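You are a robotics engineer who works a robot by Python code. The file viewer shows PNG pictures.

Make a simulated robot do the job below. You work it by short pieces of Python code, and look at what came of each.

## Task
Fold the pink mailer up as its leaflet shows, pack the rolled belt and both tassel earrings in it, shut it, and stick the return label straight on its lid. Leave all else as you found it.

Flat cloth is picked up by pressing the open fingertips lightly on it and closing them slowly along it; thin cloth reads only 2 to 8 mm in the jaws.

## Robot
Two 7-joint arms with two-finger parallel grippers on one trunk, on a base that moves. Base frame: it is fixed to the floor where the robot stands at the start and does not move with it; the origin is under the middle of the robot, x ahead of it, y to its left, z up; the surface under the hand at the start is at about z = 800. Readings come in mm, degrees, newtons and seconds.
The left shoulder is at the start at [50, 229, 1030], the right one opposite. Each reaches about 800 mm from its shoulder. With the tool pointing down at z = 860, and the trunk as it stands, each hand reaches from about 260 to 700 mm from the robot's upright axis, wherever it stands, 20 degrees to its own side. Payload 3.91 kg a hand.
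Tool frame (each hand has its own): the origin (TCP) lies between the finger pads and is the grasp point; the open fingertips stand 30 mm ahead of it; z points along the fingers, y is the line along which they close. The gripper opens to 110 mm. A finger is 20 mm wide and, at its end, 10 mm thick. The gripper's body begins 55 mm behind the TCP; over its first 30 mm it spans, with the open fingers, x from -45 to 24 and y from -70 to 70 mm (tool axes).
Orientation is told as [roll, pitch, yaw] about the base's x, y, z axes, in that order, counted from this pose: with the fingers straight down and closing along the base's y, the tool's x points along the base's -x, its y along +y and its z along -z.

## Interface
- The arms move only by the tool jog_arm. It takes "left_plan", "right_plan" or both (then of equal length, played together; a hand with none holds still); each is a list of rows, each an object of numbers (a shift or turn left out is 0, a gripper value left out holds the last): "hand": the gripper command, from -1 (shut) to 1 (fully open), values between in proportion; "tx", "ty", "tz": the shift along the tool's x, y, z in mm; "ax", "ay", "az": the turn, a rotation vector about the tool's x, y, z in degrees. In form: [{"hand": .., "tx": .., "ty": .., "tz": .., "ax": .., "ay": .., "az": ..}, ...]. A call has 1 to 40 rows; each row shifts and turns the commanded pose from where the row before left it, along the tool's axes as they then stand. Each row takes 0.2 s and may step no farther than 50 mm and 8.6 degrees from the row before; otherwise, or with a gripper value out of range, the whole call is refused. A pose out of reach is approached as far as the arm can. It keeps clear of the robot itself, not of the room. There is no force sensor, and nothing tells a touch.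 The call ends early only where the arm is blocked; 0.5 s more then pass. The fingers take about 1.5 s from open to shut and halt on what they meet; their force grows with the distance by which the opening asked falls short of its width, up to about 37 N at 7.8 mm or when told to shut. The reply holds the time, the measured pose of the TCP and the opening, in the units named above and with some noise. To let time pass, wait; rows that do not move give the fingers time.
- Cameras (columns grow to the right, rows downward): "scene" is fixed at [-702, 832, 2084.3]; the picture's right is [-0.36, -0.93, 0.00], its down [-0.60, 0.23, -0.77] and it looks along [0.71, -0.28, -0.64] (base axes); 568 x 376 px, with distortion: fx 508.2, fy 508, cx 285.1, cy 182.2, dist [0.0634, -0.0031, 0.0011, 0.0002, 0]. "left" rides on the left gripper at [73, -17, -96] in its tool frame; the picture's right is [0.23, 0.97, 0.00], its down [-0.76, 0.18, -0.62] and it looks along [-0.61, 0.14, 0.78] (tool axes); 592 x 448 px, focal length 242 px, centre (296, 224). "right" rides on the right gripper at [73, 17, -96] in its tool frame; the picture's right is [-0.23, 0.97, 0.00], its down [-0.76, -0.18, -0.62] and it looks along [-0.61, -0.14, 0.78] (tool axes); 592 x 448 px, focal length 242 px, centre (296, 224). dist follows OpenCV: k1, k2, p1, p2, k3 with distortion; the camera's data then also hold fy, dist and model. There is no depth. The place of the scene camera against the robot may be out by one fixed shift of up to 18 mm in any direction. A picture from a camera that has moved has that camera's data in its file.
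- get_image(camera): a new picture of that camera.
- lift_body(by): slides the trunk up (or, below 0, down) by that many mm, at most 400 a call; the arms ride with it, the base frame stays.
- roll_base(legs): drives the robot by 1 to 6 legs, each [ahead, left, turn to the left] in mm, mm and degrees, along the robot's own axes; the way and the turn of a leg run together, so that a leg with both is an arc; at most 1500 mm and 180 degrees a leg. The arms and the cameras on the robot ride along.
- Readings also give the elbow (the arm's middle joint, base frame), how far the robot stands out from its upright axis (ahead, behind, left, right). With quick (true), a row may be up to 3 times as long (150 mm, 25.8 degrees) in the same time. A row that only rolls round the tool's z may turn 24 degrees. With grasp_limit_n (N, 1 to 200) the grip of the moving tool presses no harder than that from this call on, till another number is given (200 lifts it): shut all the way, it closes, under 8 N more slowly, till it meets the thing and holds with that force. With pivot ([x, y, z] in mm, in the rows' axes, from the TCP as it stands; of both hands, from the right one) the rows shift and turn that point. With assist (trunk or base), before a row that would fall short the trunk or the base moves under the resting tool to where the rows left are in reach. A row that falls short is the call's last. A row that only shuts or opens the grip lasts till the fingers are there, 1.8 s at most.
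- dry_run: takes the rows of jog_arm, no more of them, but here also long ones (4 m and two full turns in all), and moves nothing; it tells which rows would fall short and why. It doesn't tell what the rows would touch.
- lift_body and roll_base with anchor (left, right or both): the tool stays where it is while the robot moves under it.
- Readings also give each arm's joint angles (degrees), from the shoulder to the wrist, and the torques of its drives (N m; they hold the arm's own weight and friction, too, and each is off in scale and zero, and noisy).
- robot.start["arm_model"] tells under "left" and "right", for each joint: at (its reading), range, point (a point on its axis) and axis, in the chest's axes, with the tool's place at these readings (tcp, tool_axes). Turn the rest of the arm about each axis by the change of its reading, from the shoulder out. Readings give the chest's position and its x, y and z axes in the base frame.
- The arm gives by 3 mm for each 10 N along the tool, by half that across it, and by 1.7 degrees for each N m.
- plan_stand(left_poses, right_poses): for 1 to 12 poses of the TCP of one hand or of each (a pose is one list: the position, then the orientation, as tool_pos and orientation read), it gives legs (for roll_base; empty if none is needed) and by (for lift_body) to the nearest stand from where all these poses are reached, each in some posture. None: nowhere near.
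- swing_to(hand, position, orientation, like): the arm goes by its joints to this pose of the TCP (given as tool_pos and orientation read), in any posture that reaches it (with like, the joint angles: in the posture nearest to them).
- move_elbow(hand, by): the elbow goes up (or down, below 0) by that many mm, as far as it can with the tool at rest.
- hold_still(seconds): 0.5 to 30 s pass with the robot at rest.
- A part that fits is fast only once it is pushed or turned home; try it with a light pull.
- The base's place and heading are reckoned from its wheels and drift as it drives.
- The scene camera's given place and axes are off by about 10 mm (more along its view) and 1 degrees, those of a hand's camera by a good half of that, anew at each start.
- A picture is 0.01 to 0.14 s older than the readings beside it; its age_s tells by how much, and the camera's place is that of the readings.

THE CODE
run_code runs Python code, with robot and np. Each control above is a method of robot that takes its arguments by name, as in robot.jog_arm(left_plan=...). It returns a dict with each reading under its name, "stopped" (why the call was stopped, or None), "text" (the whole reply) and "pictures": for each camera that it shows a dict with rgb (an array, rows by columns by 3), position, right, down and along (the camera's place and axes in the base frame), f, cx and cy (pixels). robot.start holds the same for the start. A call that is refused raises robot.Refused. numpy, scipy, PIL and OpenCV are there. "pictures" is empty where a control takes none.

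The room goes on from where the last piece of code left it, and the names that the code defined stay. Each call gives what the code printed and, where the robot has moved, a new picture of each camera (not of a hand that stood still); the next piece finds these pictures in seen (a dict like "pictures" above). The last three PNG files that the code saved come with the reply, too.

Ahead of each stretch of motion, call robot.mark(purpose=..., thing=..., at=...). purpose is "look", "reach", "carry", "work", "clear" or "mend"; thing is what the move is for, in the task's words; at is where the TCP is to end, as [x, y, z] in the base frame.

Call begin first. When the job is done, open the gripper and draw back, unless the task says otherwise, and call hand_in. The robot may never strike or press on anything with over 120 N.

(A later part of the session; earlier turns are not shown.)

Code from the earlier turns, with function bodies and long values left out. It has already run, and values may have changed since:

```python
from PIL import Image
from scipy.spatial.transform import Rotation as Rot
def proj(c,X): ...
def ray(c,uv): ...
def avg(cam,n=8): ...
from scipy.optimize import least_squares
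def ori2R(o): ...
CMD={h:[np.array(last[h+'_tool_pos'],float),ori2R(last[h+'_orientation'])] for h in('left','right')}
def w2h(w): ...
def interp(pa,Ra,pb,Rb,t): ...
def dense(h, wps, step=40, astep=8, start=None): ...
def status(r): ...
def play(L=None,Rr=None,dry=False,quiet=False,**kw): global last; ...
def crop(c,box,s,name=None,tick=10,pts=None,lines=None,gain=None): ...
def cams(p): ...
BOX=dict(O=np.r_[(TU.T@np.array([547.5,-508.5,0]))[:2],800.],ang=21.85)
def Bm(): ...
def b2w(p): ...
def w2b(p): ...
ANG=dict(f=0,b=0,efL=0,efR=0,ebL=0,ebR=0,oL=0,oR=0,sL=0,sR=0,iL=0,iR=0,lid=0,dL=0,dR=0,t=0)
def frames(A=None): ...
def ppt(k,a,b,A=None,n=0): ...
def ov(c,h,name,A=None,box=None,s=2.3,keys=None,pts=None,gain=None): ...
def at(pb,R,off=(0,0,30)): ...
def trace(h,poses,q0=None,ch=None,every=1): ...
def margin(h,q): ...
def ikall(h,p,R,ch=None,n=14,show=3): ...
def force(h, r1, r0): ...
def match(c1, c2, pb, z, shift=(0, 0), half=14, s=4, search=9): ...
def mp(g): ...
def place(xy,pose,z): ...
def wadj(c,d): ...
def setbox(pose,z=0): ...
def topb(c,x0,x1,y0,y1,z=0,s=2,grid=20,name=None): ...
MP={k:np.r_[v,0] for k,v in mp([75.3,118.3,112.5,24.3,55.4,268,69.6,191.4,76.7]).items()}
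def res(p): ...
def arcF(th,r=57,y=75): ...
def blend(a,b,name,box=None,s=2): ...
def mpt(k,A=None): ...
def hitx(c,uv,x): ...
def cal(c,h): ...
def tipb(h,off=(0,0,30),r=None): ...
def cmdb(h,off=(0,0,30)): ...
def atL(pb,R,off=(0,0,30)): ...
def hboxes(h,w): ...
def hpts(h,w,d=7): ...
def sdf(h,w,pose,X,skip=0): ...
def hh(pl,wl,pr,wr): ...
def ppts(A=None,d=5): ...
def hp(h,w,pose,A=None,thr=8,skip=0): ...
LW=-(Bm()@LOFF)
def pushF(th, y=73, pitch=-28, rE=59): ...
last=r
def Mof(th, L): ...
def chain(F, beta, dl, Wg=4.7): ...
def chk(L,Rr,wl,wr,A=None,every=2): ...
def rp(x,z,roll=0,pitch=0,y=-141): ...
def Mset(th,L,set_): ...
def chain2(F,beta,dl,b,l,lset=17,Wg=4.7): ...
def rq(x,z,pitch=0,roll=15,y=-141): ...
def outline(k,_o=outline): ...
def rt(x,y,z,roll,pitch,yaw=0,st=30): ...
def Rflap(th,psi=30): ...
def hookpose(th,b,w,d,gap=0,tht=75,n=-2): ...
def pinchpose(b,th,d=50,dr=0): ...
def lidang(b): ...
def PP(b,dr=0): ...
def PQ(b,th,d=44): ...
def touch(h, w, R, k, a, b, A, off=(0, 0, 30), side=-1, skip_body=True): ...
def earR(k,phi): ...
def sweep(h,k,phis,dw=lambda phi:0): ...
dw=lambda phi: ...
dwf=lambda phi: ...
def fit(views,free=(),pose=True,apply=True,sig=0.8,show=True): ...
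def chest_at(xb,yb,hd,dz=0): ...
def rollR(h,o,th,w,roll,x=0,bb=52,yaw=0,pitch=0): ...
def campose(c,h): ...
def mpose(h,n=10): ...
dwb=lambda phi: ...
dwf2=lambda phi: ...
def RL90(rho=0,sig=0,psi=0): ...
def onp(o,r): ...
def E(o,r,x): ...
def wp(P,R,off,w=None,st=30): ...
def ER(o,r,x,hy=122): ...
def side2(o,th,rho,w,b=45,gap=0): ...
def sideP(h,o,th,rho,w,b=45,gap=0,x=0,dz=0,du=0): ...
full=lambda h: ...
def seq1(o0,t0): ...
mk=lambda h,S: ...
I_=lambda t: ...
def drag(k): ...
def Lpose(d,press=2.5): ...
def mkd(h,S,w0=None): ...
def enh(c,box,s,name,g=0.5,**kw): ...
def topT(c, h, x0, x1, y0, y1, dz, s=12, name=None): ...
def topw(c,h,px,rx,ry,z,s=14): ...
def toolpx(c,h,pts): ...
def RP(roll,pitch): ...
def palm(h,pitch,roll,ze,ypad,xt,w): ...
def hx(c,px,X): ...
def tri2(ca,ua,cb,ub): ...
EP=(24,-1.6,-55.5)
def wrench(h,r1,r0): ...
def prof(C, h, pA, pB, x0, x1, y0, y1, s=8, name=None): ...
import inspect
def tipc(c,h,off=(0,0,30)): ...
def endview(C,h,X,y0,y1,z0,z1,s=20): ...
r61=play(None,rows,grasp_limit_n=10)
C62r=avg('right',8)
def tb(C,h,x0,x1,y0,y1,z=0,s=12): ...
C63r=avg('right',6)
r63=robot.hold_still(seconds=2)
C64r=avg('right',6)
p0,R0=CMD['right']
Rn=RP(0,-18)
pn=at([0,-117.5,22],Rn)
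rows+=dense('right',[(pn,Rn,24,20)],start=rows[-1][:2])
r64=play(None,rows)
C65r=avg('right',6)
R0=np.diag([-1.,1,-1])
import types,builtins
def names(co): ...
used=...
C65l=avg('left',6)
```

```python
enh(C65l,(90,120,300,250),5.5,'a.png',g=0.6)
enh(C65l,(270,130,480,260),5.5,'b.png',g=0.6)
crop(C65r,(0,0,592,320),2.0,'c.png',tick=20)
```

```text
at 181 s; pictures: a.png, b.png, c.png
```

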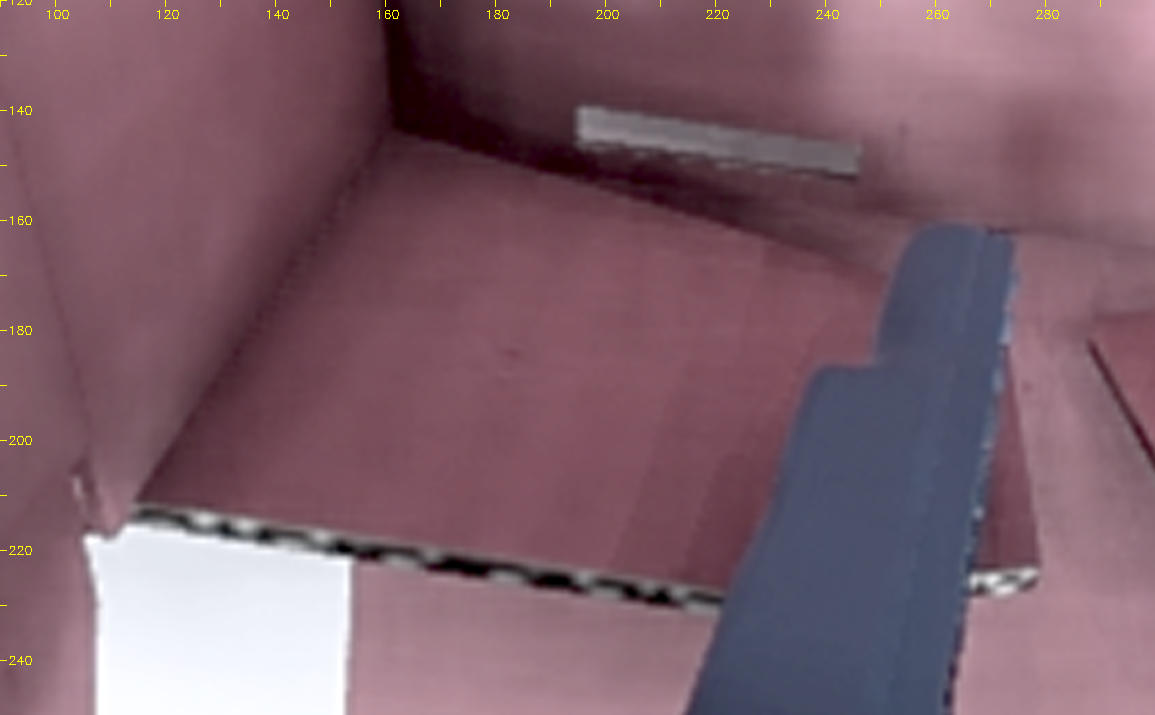

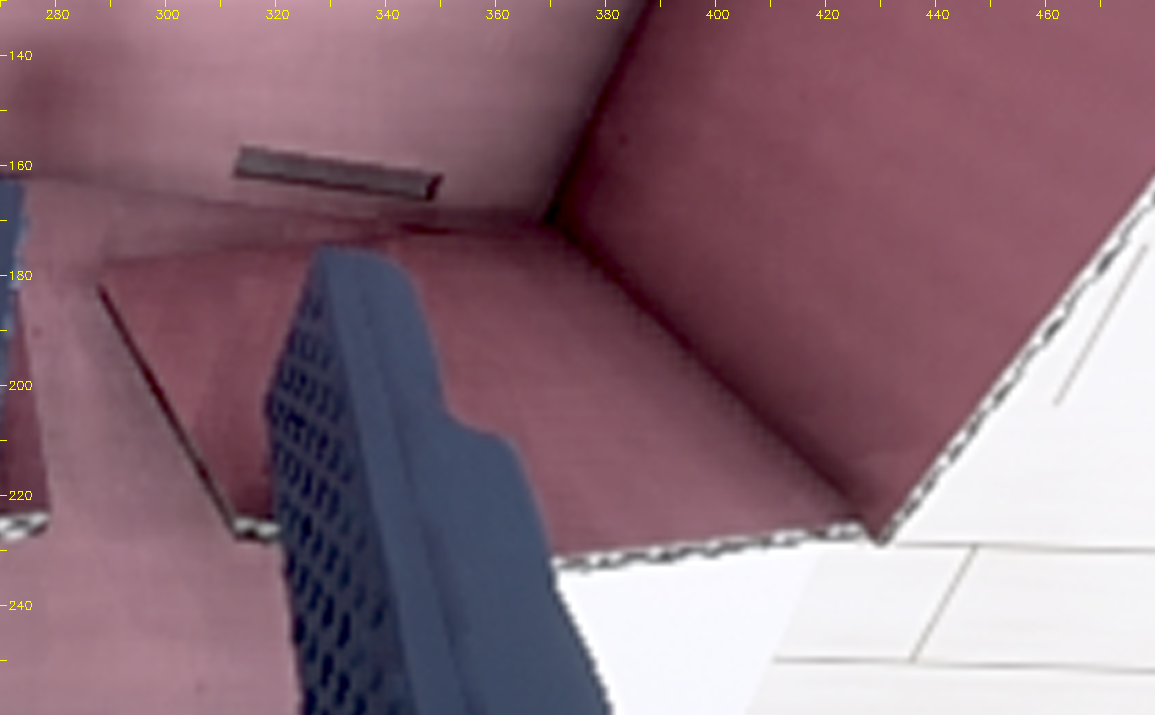

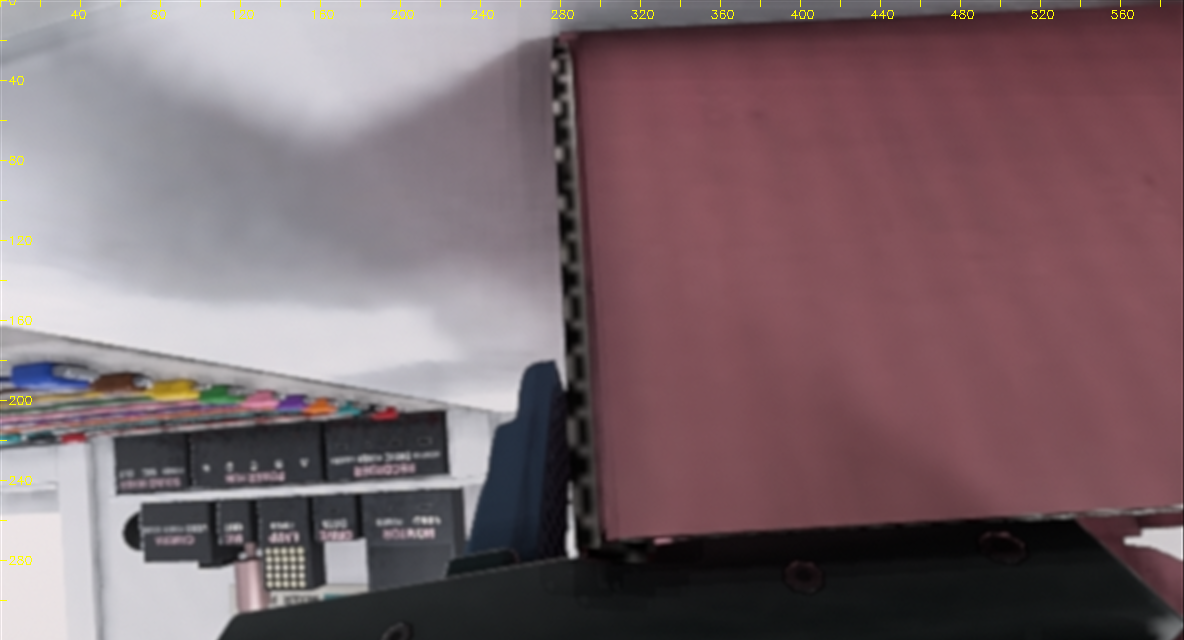

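```python
def fit6(views,free=(),sig=0.8):
    n=len(free)
    def res(p):
        A=dict(zip(free,p[6:6+n])); r=[]; F=frames(A); Q=Rot.from_rotvec(np.radians(p[3:6])).as_matrix()
        def W(k):
            X=MP[k] if isinstance(k,str) else F[k[0]][0]+k[1]*F[k[0]][1]+k[2]*F[k[0]][2]+(k[3] if len(k)>3 else 0)*F[k[0]][3]
            return b2w(Q@X+p[:3])
        for i,(C,h,O) in enumerate(views):
            d=p[6+n+3*i:9+n+3*i]; c=wadj(cal(C,h),np.r_[d,0,0,0]); r+=list((d-Bm()@CO[h])/1.0)
            for k,uv in O.items():
                if k[0]=='line':
                    nrm=np.cross(W(k[1])-c['position'],W(k[2])-c['position']); nrm/=np.linalg.norm(nrm)
                    r+=[ray(c,u)@nrm*c['f']/sig for u in uv]
                else: r+=list((proj(c,W(k))-np.array(uv))/sig)
        r+=list(p[:6]/100)+[(p[6+i]-ANG[k])/30 for i,k in enumerate(free)]
        return np.array(r)
    s=least_squares(res,np.r_[np.zeros(6),[ANG[k] for k in free],np.zeros(3*len(views))],loss='soft_l1'); p=s.x
    print('pose',p[:6].round(1),dict(zip(free,p[6:6+n].round(1))),'res',s.fun.round(1)); return p
CO={'left':np.array([0,-2.,1.5]),'right':np.array([0,2.,1.5]),'scene':np.zeros(3)}
OL={'sLB2':(195,142.5),'sLB1':(246,149.5),'sLF2':(313,159),'sLF1':(349.5,163.7),('f',115.7,72,-1):(430,228),('b',115.7,71.7,-1):(110,217),
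    ('line',('f',-50,72,-1),('f',100,72,-1)):[(461,188),(479,165)],('ebL',70,0,-1):(115,213),('ebL',54.2,72,-1):(279,225),('efL',54.2,72,-1):(313,226)}
OR={('f',-115.7,72,-1):(302,270),('line',('f',-50,72,-1),('f',100,72,-1)):[(400,264.5),(560,255)],('oR',-76.7,72.2,-1):(294,274),('oR',-76.7,0,-1):(281,20),('line',('base',-100,-75.4,-2),('base',100,-75.4,-2)):[(320,15),(450,9),(560,3.5)]}
pf=fit6([(C65l,'left',OL),(C65r,'right',OR)],free=('f','b','ebL','efL','oR'))
Qf=Rot.from_rotvec(np.radians(pf[3:6])).as_matrix()
for nm,X in dict(FR=(-75.4,-118.4,0),FL=(-75.4,118.4,0),BR=(75.4,-118.4,0),BL=(75.4,118.4,0)).items(): print(nm,(Qf@X+pf[:3]).round(1))
```

```text
pose [ -8.7   0.4  18.    0.8 -13.5   2.1] {'f': np.float64(84.7), 'b': np.float64(85.4), 'ebL': np.float64(81.2), 'efL': np.float64(82.0), 'oR': np.float64(91.5)} res [-0.4 -0.1  0.3  1.8  0.5  0.   0.2 -1.  -0.5 -0.9 -0.2  1.2 -0.   0.1 -2.8  0.5  0.3 -0.1  1.6  0.2  0.1 -2.6 -0.2  0.4  0.1 -0.3  0.7 -0.9  0.3 -0.8  0.
  0.4 -6.9 -0.6 -1.1 -0.5 -0.2 -0.1  0.   0.2  0.  -0.1  0.  -0.   0.  -0.   0.   0. ]
FR [ -77.5 -120.5   -0.7]
FL [-86.4 116.1   1.5]
BR [  69.  -115.3   34.6]
BL [ 60.1 121.3  36.8]
at 181 s; pictures: none, as the robot has not moved
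```

```python
setbox([-6.6,0.6,2.1]); ANG.update(f=84.7,b=85.4,ebL=81.2,efL=82,oR=91.5,sR=81,iR=97.5)
pc,Rc=CMD['right']; fw=Bm()[:,0]; up=np.array([0,0,1.])
Rn=RP(0,-18); pn=at([0,-117.5,24],Rn)
rows=[(pc+7*fw+6*up,Rc,None),(pc+14*fw+12*up,Rc,None)]
pm,Rm=interp(pc+14*fw+20*up,Rc,pn,Rn,0.15)
rows+=[(pm,Rm,None)]
rows+=dense('right',[(pn,Rn,None,20)],start=rows[-1][:2])
for q in rows: print(w2b(q[0]+q[1]@[0,0,30]).round(0),w2b(q[0]+q[1]@EP).round(0),hp('right',23.5,q[:2],thr=2))
```

```text
[   9. -118.   28.] [ -73. -126.   60.] {'f': (-11.6, 4), 'efR': (-7.4, 4), 'oR': (-9.4, 4), 'sR': (-8.1, 4), 'iR': (-7.3, 4)}
[  16. -118.   34.] [ -66. -126.   66.] {'f': (-4.0, 4), 'efR': (-3.5, 4), 'oR': (-5.7, 4), 'sR': (-7.1, 4), 'iR': (-6.3, 4)}
[  14. -118.   39.] [ -65. -125.   79.] {'sR': (0.7, 1), 'iR': (0.6, 1)}
[  11. -118.   34.] [ -62. -123.   84.] {'sR': (1.8, 1), 'iR': (1.4, 0)}
[   8. -118.   31.] [ -59. -121.   89.] {}
[   4. -118.   27.] [ -54. -120.   94.] {}
[   0. -118.   24.] [ -49. -119.   98.] {}
at 181 s; pictures: none, as the robot has not moved
```

```python
robot.mark(purpose='mend',thing='pink mailer: let it rock back flat and lift the hand off its corner',at=pn.tolist())
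r65=play(None,rows)
C66r=avg('right',6); C66l=avg('left',6)
ov(C66r,'right','a.png'); ov(C66l,'left','b.png')
enh(C66r,(200,20,380,280),4,'c.png',g=0.7)
```

```text
left pos [ 629.4 -165.8  896.2] ori [-0.1, 0.0, 102.0] w 27.4 | err [ 2.5 -0.5  1.6] [ 0.  -0.1 -0.1] q [101, 32, -116, 102, 96, -68, 157]
right pos [ 673.2 -386.8  858.4] ori [0.0, -18.2, 11.1] w 23.5 | err [-0.4  1.9  2.5] [ 0.  -0.2  0.2] q [103, 24, -127, 110, -111, 56, -87]
t 182.8 stopped None chest [210.5, -376.4, 1149.5]
at 183 s; pictures: scene, right, a.png, b.png, c.png
```

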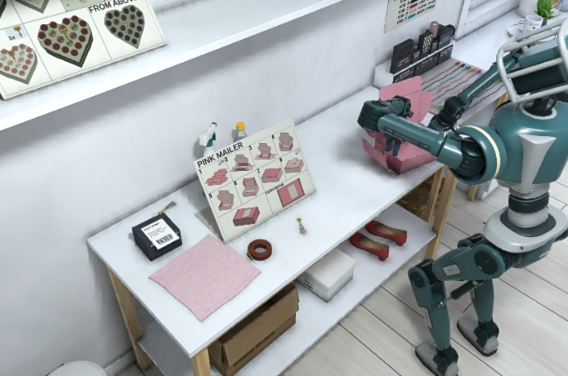

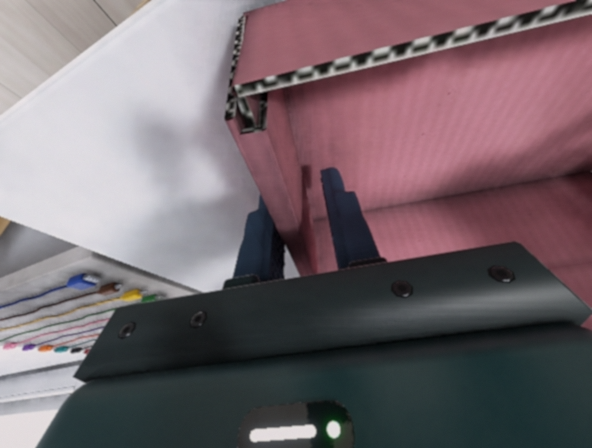

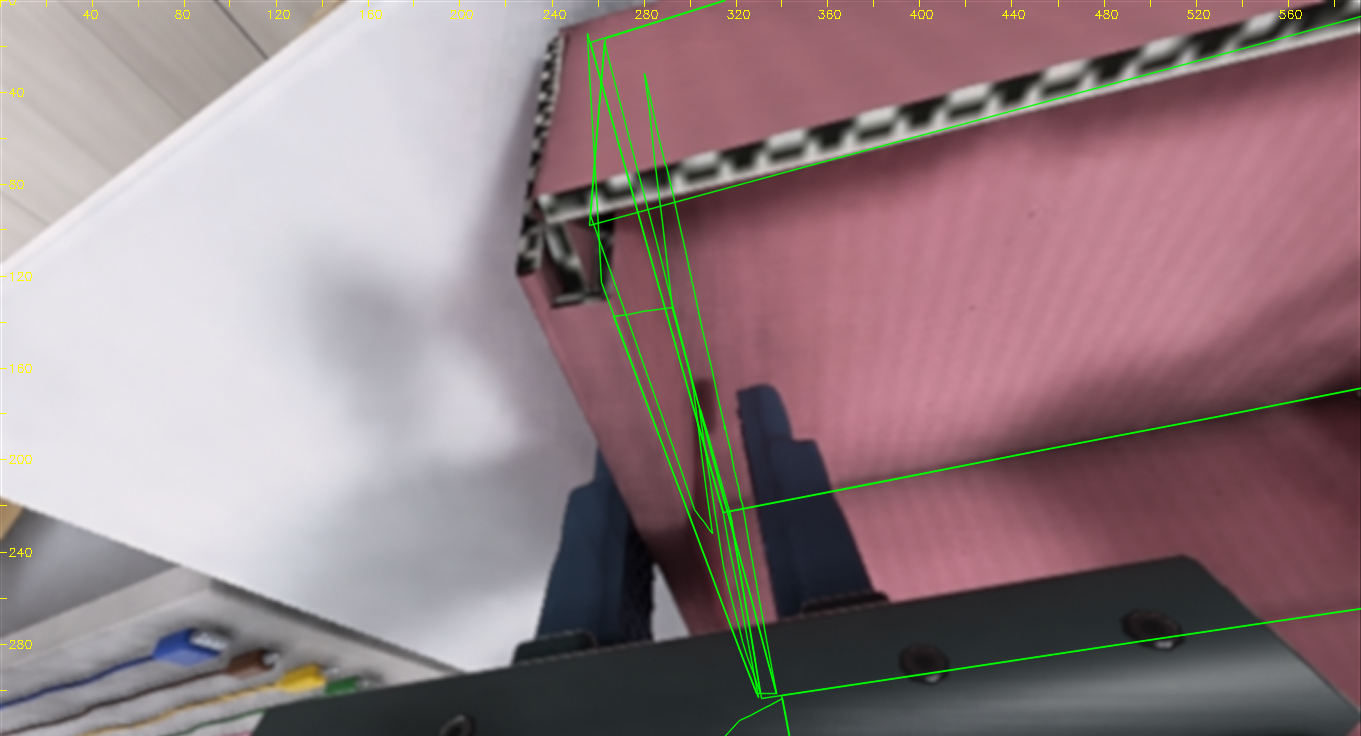

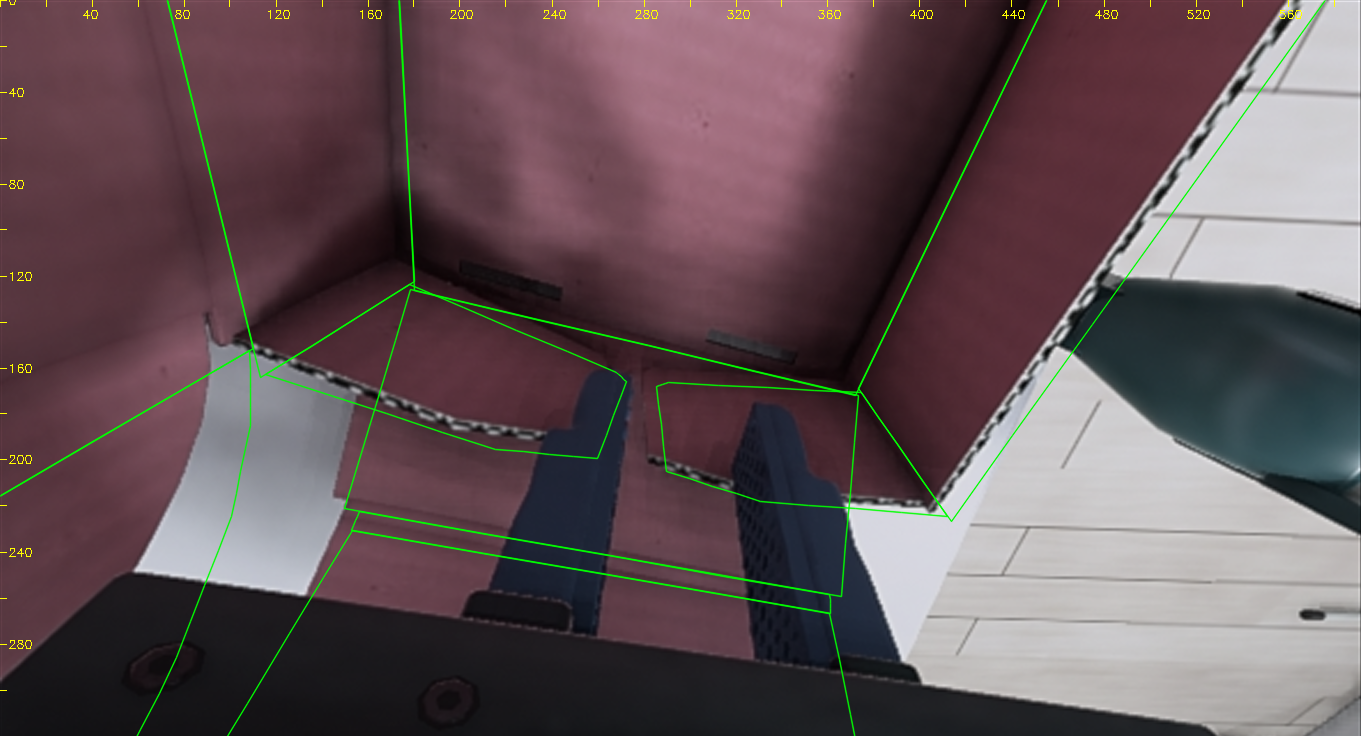

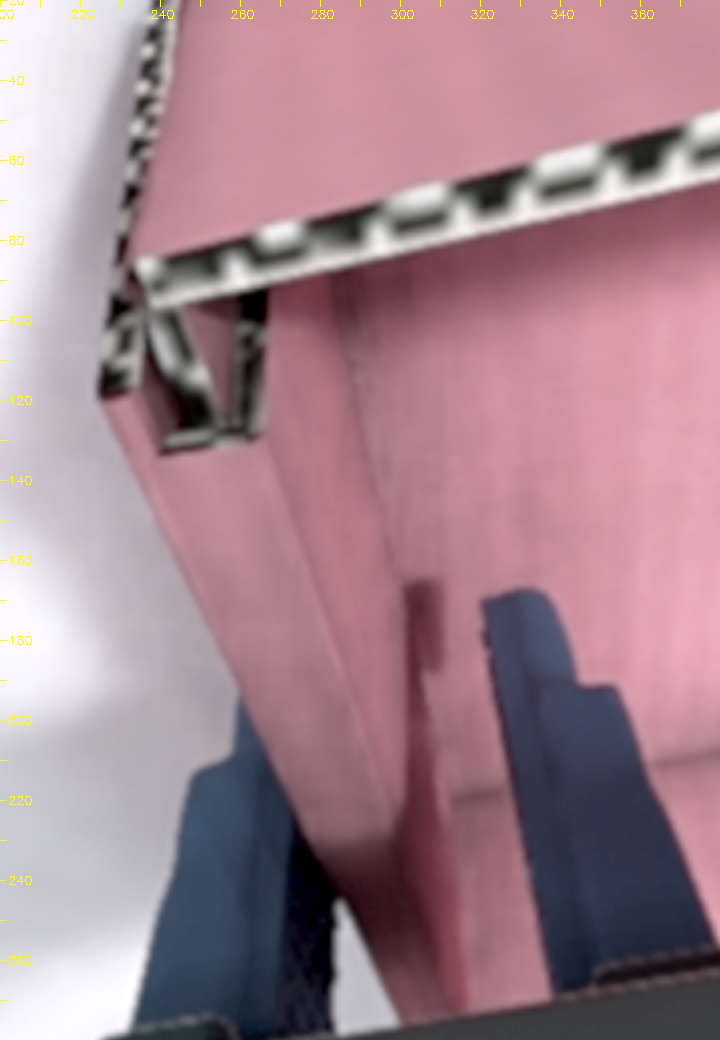

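```python
enh(C66l,(70,90,290,220),5.5,'a.png',g=0.6)
enh(C66l,(260,120,480,250),5.5,'b.png',g=0.6)
```

```text
at 183 s; pictures: a.png, b.png
```

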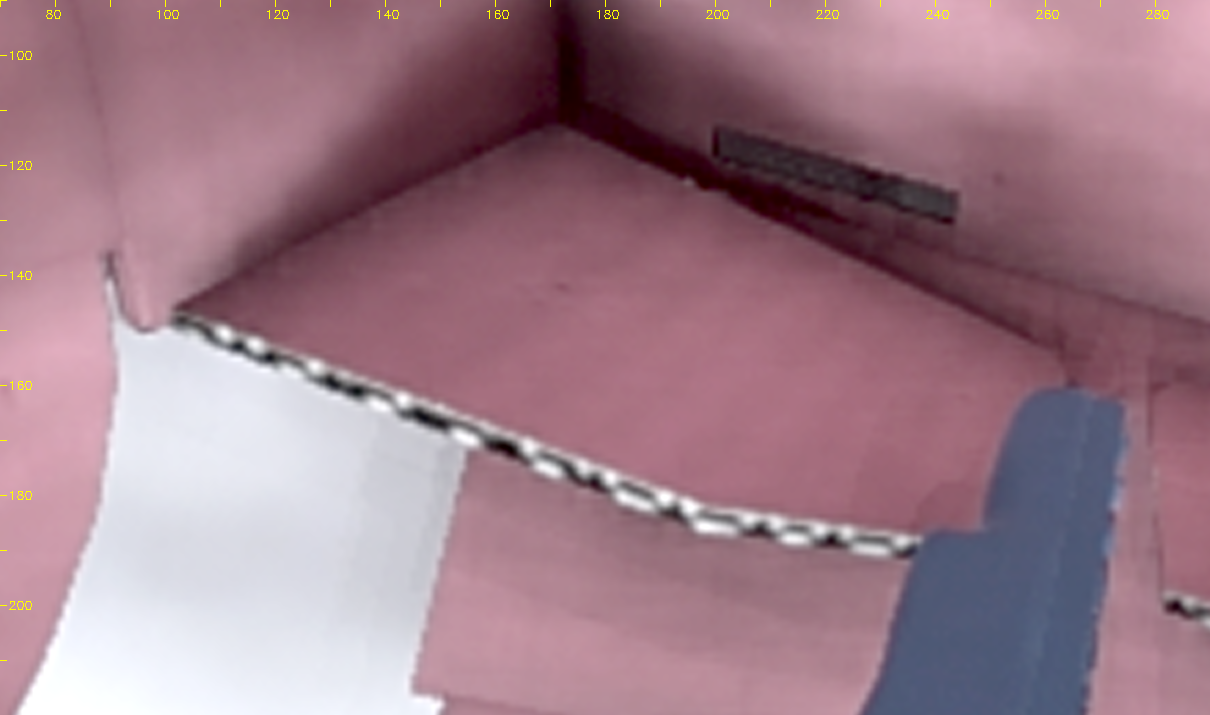

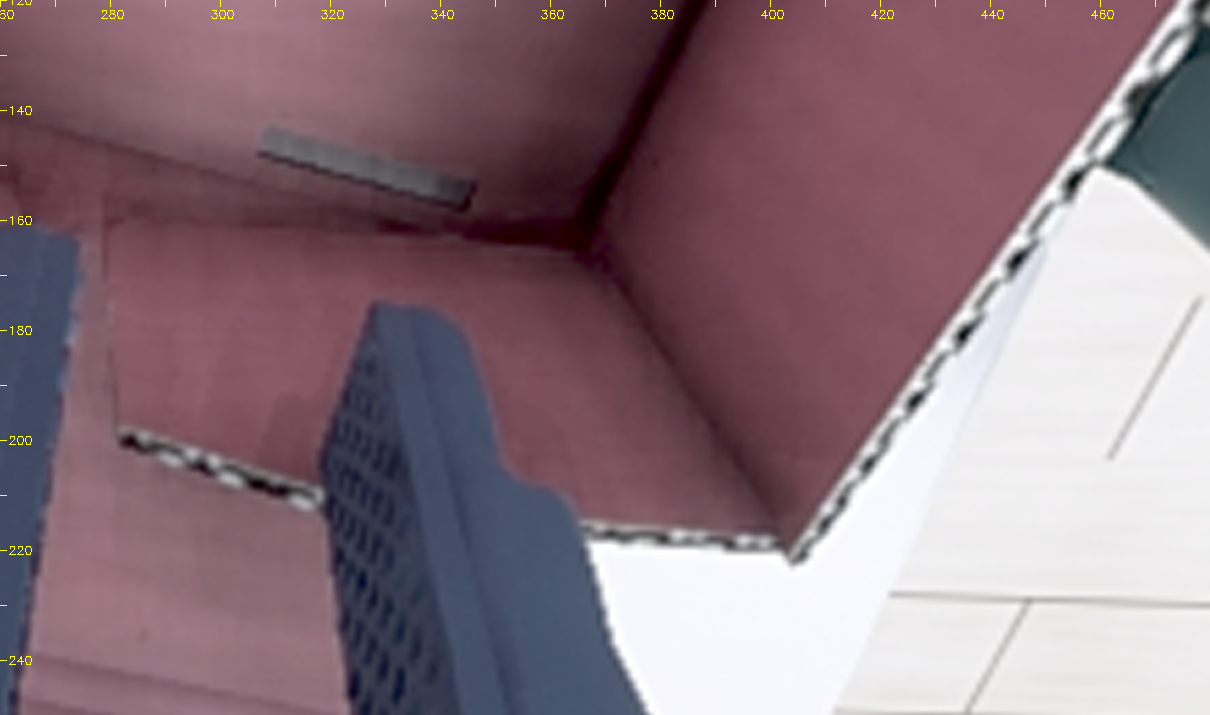

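```python
OL={'sLB2':(200,116),'sLB1':(243.7,128),'sLF2':(307.5,146),'sLF1':(345.5,155.7),('f',115.7,72,-1):(404.5,221.5),('b',115.7,71.7,-1):(97,150),
    ('line',('f',-50,72,-1),('f',100,72,-1)):[(435,180.5),(467,137),(556,6)],('ebL',70,0,-1):(101.5,147.5),('efL',54.2,72,-1):(282,199.5),('oL',76.7,72.2,-1):(145,215.5)}
OR={('f',-115.7,72,-1):(235.5,90),('line',('f',-50,72,-1),('f',100,72,-1)):[(330,66),(450,37),(560,11)],('oR',-76.7,72.2,-1):(229,119),('oR',-76.7,0,-1):(242,15),('line',('base',-100,75.4),('base',100,75.4)):[(320,219),(450,194),(560,175)]}
fit([(C66l,'left',OL),(C66r,'right',OR)],free=('f','b','ebL','efL','oR','oL'),apply=True)
print(BOX,cmdb('right'),tipc(C66r,'right'),cmdb('left'),tipc(C66l,'left'))
ov(C66l,'left','a.png')
S66=avg('scene',6); ov(S66,'scene','b.png',box=(330,60,480,200),s=6)
Sq=seq1(50,37)+[(90,130,6,None),(90,139,4,None),(90,150,2,None),(90,161,0,None),(90,171,0,None),(90,180,0,None)]
for q in Sq:
    pq,Rq,wq=sideP('left',*q); A_={'oL':q[0],'sL':q[1]*0.42,'iL':q[1]*0.58}
    print(np.round(q[:3]),round(wq,1),w2b(pq+Rq@[0,0,30]+LW).round(0),hp('left',wq,(pq,Rq),A_,thr=3))
print(LW)
```

```text
pose [ 2.7 -4.7 -1.5] +- [1.  1.9 0.2] {'f': '85.1+-0.2', 'b': '85.8+-0.6', 'ebL': '-83.8+-31.5', 'efL': '81.6+-0.5', 'oR': '89.8+-0.2', 'oL': '43.1+-1.4'} cam [[-0.3, -1.7, 0.9], [0.3, 1.7, 3.4]]
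res [ 0.  -1.4  0.8  0.6  0.   0.5 -0.2 -0.1 -1.1 -0.5 -0.5  0.7  1.   0.2  0.4 -0.  -0.6  2.2 -0.4  0.1 -2.9 -0.1  0.1 -0.9 -0.   1.4  2.8  0.2  0.1 -0.5  0.2
  1.   0.2  1.1 -0.3 -1.6  1.  -0.6  0.3  0.1 -0.1 -0.1  0.   0.  -2.8 -0.  -0.  -0.1]
{'O': array([ 664.13618411, -275.70914672,  803.38559049]), 'ang': np.float64(9.389854860855692)} [   0.17245856 -112.79988171   24.        ] [   0.64276312 -112.60473743   24.403534  ] [-18.56924645 112.5212473   63.04041551] [-15.89335591 113.62396513  64.26953862]
[51. 37. 50.] 40 [  0. 187.  87.] {'iL': (0.5, 2)}
[55. 40. 50.] 40 [  0. 176.  91.] {'iL': (0.4, 2)}
[61. 43. 49.] 40 [ -0. 162.  95.] {'iL': (0.2, 2)}
[68. 46. 47.] 46 [  0. 148.  95.] {'iL': (-0.0, 2)}
[75. 50. 44.] 52 [  0. 134.  93.] {'iL': (-0.3, 2)}
[82. 53. 40.] 56 [  0. 121.  89.] {'iL': (-0.1, 2)}
[88 56 36] 59 [  0. 110.  85.] {'iL': (0.0, 2)}
[90 67 31] 59 [ -0. 103.  79.] {'iL': (0.3, 2)}
[90 79 26] 55 [ 0. 99. 74.] {'efL': (0.0, 0), 'iL': (0.4, 2)}
[90 91 20] 51.1 [-0. 96. 68.] {'efL': (-0.8, 0), 'oL': (1.2, 0), 'iL': (0.4, 2)}
[ 90 102  15] 49.8 [-0. 96. 62.] {'efL': (-1.1, 0), 'oL': (1.0, 0), 'iL': (0.4, 2)}
[ 90 112  11] 47.8 [ 0. 97. 56.] {'efL': (-1.3, 0), 'oL': (1.6, 0), 'iL': (0.2, 2)}
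[ 90 121   9] 45.3 [-0. 98. 50.] {'efL': (-1.8, 0), 'oL': (1.5, 0), 'iL': (-0.0, 2)}
[ 90 130   6] 41.8 [ -0. 100.  45.] {'efL': (-2.1, 0), 'oL': (1.2, 0), 'iL': (-0.4, 2)}
[ 90 139   4] 37.5 [  0. 102.  40.] {'efL': (-2.3, 0), 'oL': (1.1, 0), 'iL': (-0.2, 2)}
[ 90 150   2] 31.2 [  0. 105.  34.] {'efL': (-2.8, 0), 'oL': (1.0, 0), 'sL': (2.9, 1), 'iL': (0.2, 2)}
[ 90 161   0] 23.8 [ -0. 109.  30.] {'efL': (-3.1, 0), 'oL': (1.0, 1), 'sL': (1.6, 1), 'iL': (0.5, 2)}
[ 90 171   0] 16.3 [ -0. 112.  26.] {'efL': (-3.1, 0), 'oL': (1.0, 1), 'sL': (1.7, 1), 'iL': (0.4, 2)}
[ 90 180   0] 9.1 [  0. 116.  24.] {'efL': (-3.1, 0), 'oL': (1.0, 1), 'sL': (0.5, 3), 'iL': (0.1, 2)}
[ 0.55119353 -2.4384802   1.8       ]
at 183 s; pictures: a.png, b.png
```

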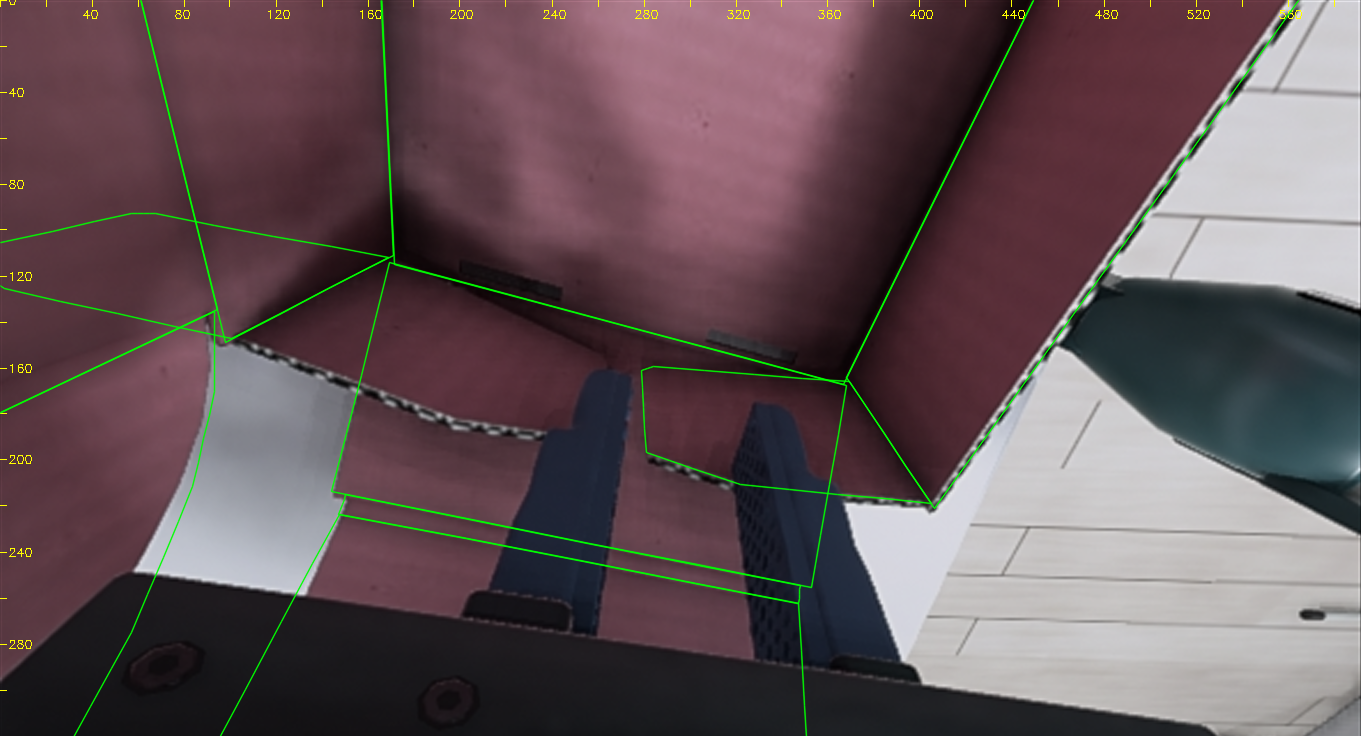

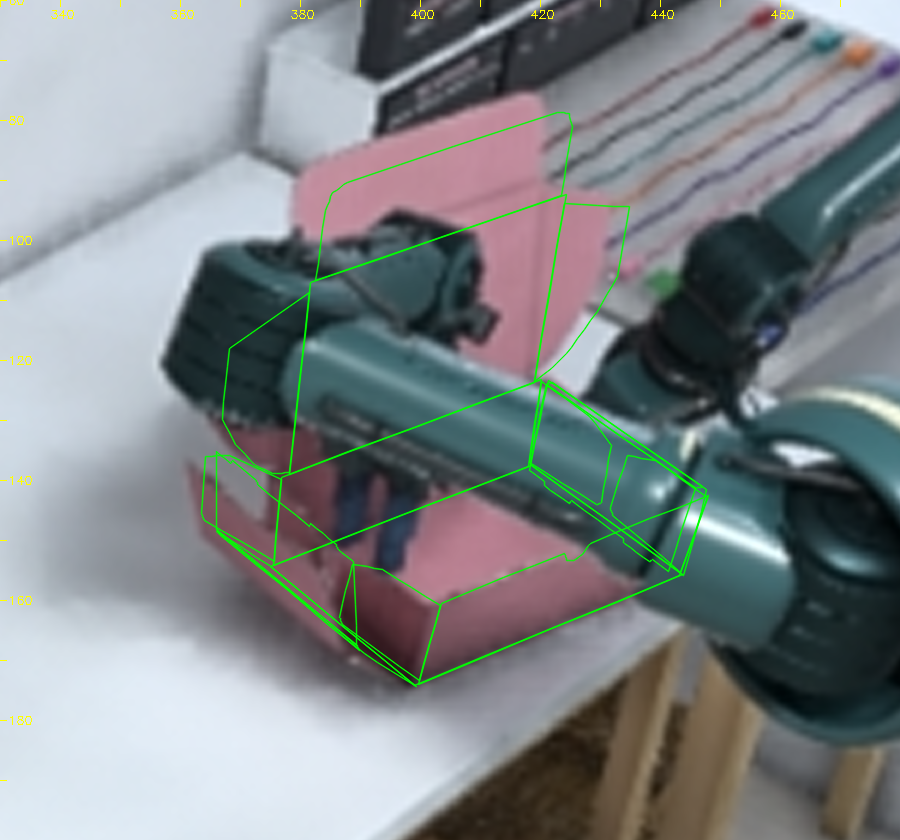

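```python
ANG.update(ebL=81.5,oL=43,sL=13,iL=19,lid=-3)
def Lw(tip,R,w=None,st=40): return (atL(tip,R),R,w,st)
Pst=sideP('left',43,30,50,40,gap=9)
print('start tip',w2b(Pst[0]+Pst[1]@[0,0,30]+LW).round(0))
Ra_=CMD['left'][1]; Rb_=Pst[1]
Rk=lambda t:interp(np.zeros(3),Ra_,np.zeros(3),Rb_,t)[1]
def spline(pts,n):
    from scipy.interpolate import CubicSpline
    pts=np.array(pts,float); d=np.r_[0,np.cumsum(np.linalg.norm(np.diff(pts,axis=0),axis=1))]
    return CubicSpline(d,pts,bc_type='natural')(np.linspace(0,d[-1],n+1)[1:])
tips=spline([cmdb('left'),(-17,114,100),(-12,135,145),(-5,185,166),(0,222,140),(0,224,105),w2b(Pst[0]+Pst[1]@[0,0,30]+LW)],15)
ts=np.clip((np.arange(1,16)-1)/13,0,1)
Lrows=[(atL(tp,Rk(t)),Rk(t),w2h(40) if i>2 else None) for i,(tp,t) in enumerate(zip(tips,ts))]
for q,tp in zip(Lrows,tips): print(tp.round(0),hp('left',40,q[:2],thr=12))
Rn=RP(0,-18); pn=at([0,-117,23],Rn)
Rrows=[(pn,Rn,None),(pn,Rn,-1)]
chk(Lrows,Rrows,40,10)
Sq=seq1(43,31)+[(90,130,6,None),(90,139,4,None),(90,150,2,None),(90,161,0,None)]
Lroll,wl=mkd('left',Sq,40)
play(Lrows+Lroll,None,dry=True)
```

```text
start tip [  0. 216.  74.]
[-18. 112.  80.] {'efL': (10.3, 0)}
[-17. 114.  97.] {}
[-16. 117. 113.] {}
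[-14. 124. 129.] {}
[-12. 134. 143.] {}
[-10. 147. 155.] {}
[ -8. 162. 163.] {}
[ -6. 179. 166.] {}
[ -3. 196. 163.] {}
[ -1. 211. 154.] {}
[ -0. 222. 141.] {}
[  0. 225. 124.] {}
[  0. 224. 107.] {}
[ -0. 221.  90.] {'iL': (9.9, 2)}
[  0. 216.  74.] {'iL': (9.8, 2)}
hh [81.5, 109.8, 140.8, 194.7, 235.6, 260.0, 264.9, 259.3]
left every row is in reach
at 183 s; pictures: scene
```

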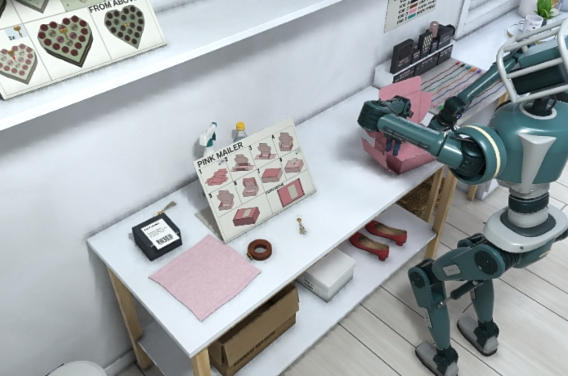

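```python
robot.mark(purpose='reach',thing='left side wall of the pink mailer (right hand steadies the box)',at=Lrows[-1][0].tolist())
r66=play(Lrows,Rrows,grasp_limit_n=25)
C67l=avg('left',6); C67r=avg('right',4); S67=avg('scene',4)
ov(C67l,'left','a.png'); ov(C67r,'right','b.png'); ov(S67,'scene','c.png',box=(300,60,480,220),s=5)
print(tipc(C67l,'left'),cmdb('left'),tipc(C67r,'right'))
```

```text
left pos [627.3 -37.1 896.8] ori [-50.4, -0.1, 9.1] w 40.7 | err [2.8 0.  2.2] [-0.4 -0.2 -0.3] q [78, 63, -97, 85, 140, -62, -1]
right pos [ 672.8 -392.1  857.8] ori [0.1, -18.3, 9.2] w 8.9 | err [-1.3  0.6  2.9] [ 0.1 -0.3 -0.2] q [103, 25, -127, 110, -111, 56, -86]
t 186.2 stopped None chest [212.3, -376.4, 1149.1]
[  3.25232902 216.09010342  74.87575092] [  0.         216.35038456  73.77276238] [  -0.18182874 -118.79382463   26.56570052]
at 186 s; pictures: scene, right, left, a.png, b.png, c.png
```

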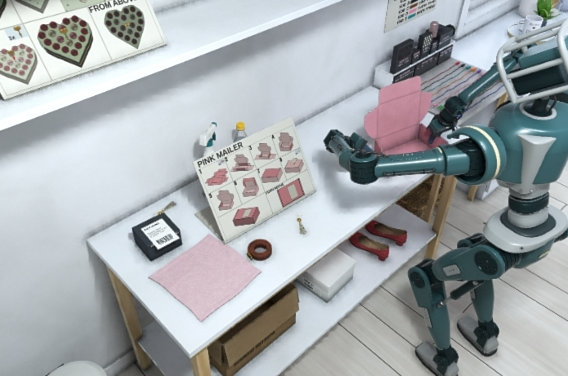

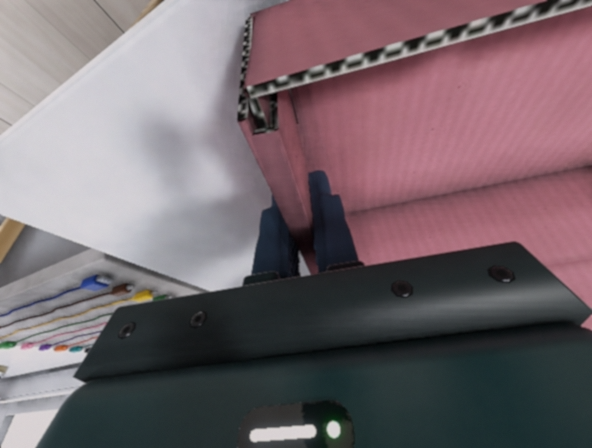

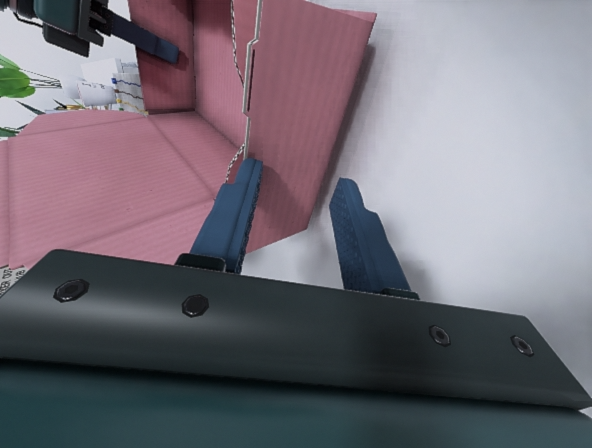

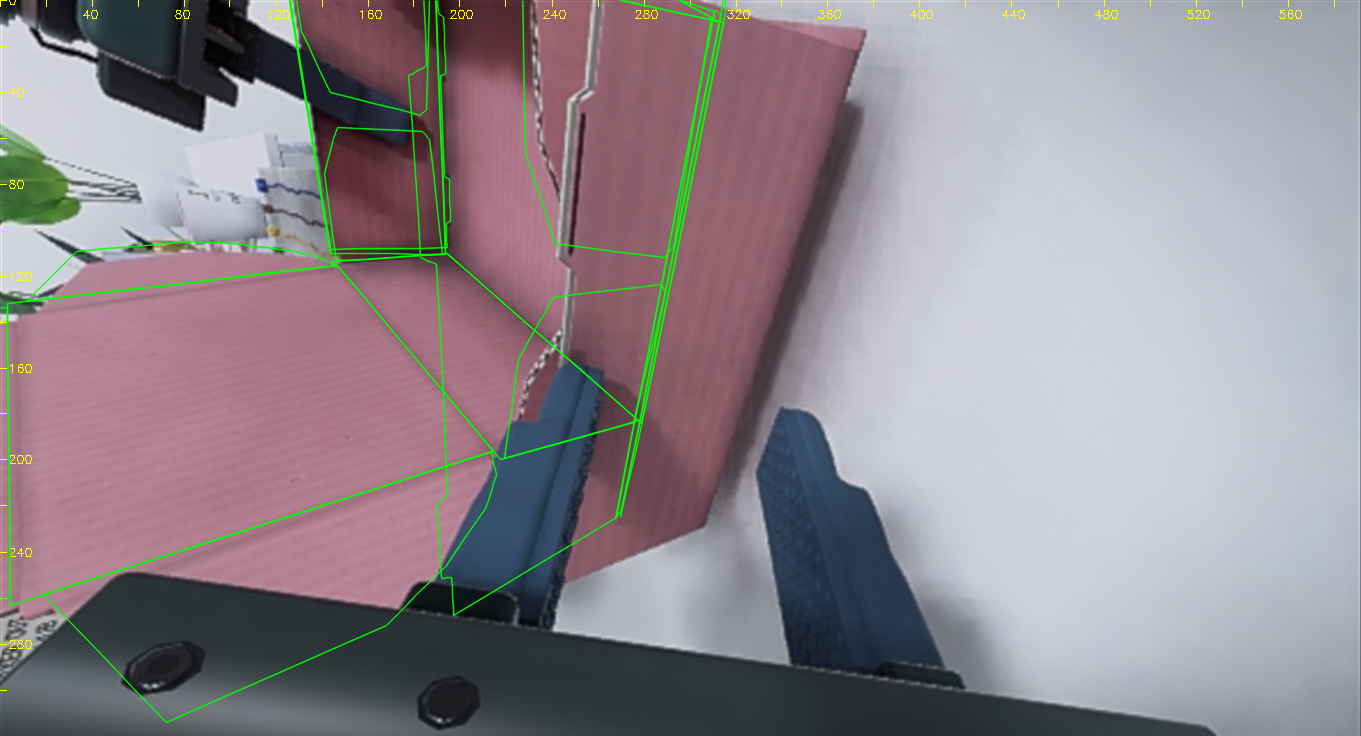

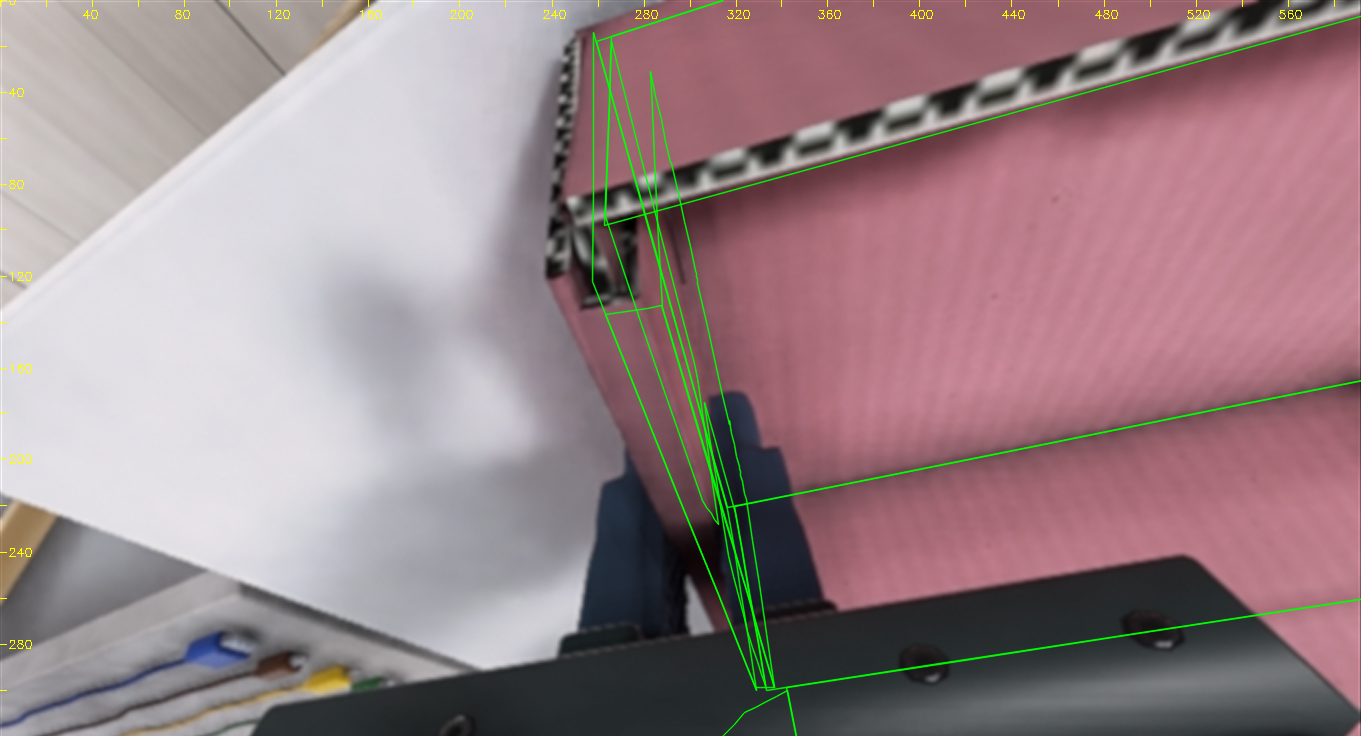

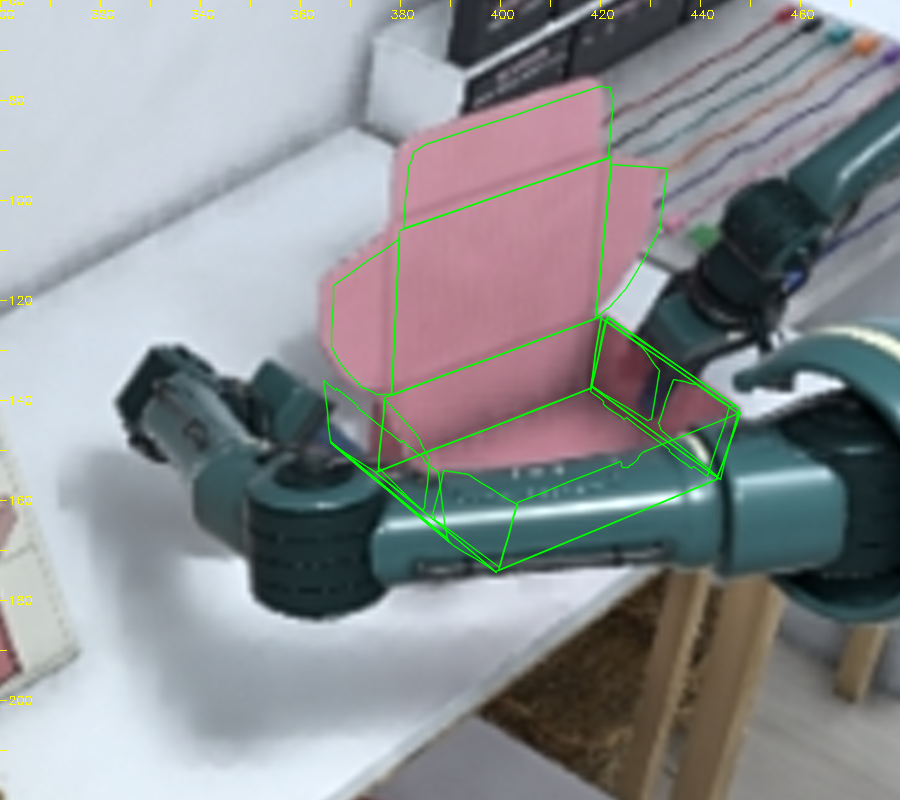

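```python
enh(C67l,(200,0,400,260),4,'a.png',g=0.8)
OL={('iL',-72.5,0,-2):(374,22),('iL',72.5,0,-2):(307,228),('iL',-27.5,74.2,-1):(250,42),('iL',-26,71.2,-1):(257,40),('iL',-52.5,74.2,-1):(250,42)}
OL={('iL',-72.5,0,-2):(374,22),('iL',72.5,0,-2):(307,228),('line',('iL',-20,71.2,-1),('iL',20,71.2,-1)):[(247.5,120),(246,150)],'bBR':(194,110),('b',-115.7,71.7):(145,113.5),('line',('base',-100,75.4),('base',100,75.4)):[(220,133),(240,151)]}
pf=fit([(C67l,'left',OL)],free=('oL','sL','iL'),apply=False,pose=False)
A_=dict(zip(('oL','sL','iL'),pf[3:6])); ov(C67l,'left','b.png',A=A_)
print(ppt('iL',0,71.2,A_), tipc(C67l,'left',(0,-20.3,30)),tipc(C67l,'left',(0,-28,30)))
```

```text
pose [-0.  0.  0.] +- [0.  0.1 0.1] {'oL': '15.9+-1.7', 'sL': '42.4+-21.1', 'iL': '30.4+-19.4'} cam [[0.7, -0.7, -0.2]]
res [ 0.6 -0.5 -0.2  0.1  0.9 -0.5  0.1  0.7 -0.8 -0.5 -0.8 -0.1 -0.5  0.6  1.2 -0.   0.   0.7 -0.5  0.5  0.2]
[  0.         192.74789617  96.18696999] [  3.18260199 203.15365739  90.51971149] [  3.1561538  198.24672959  96.45362756]
at 186 s; pictures: a.png, b.png
```

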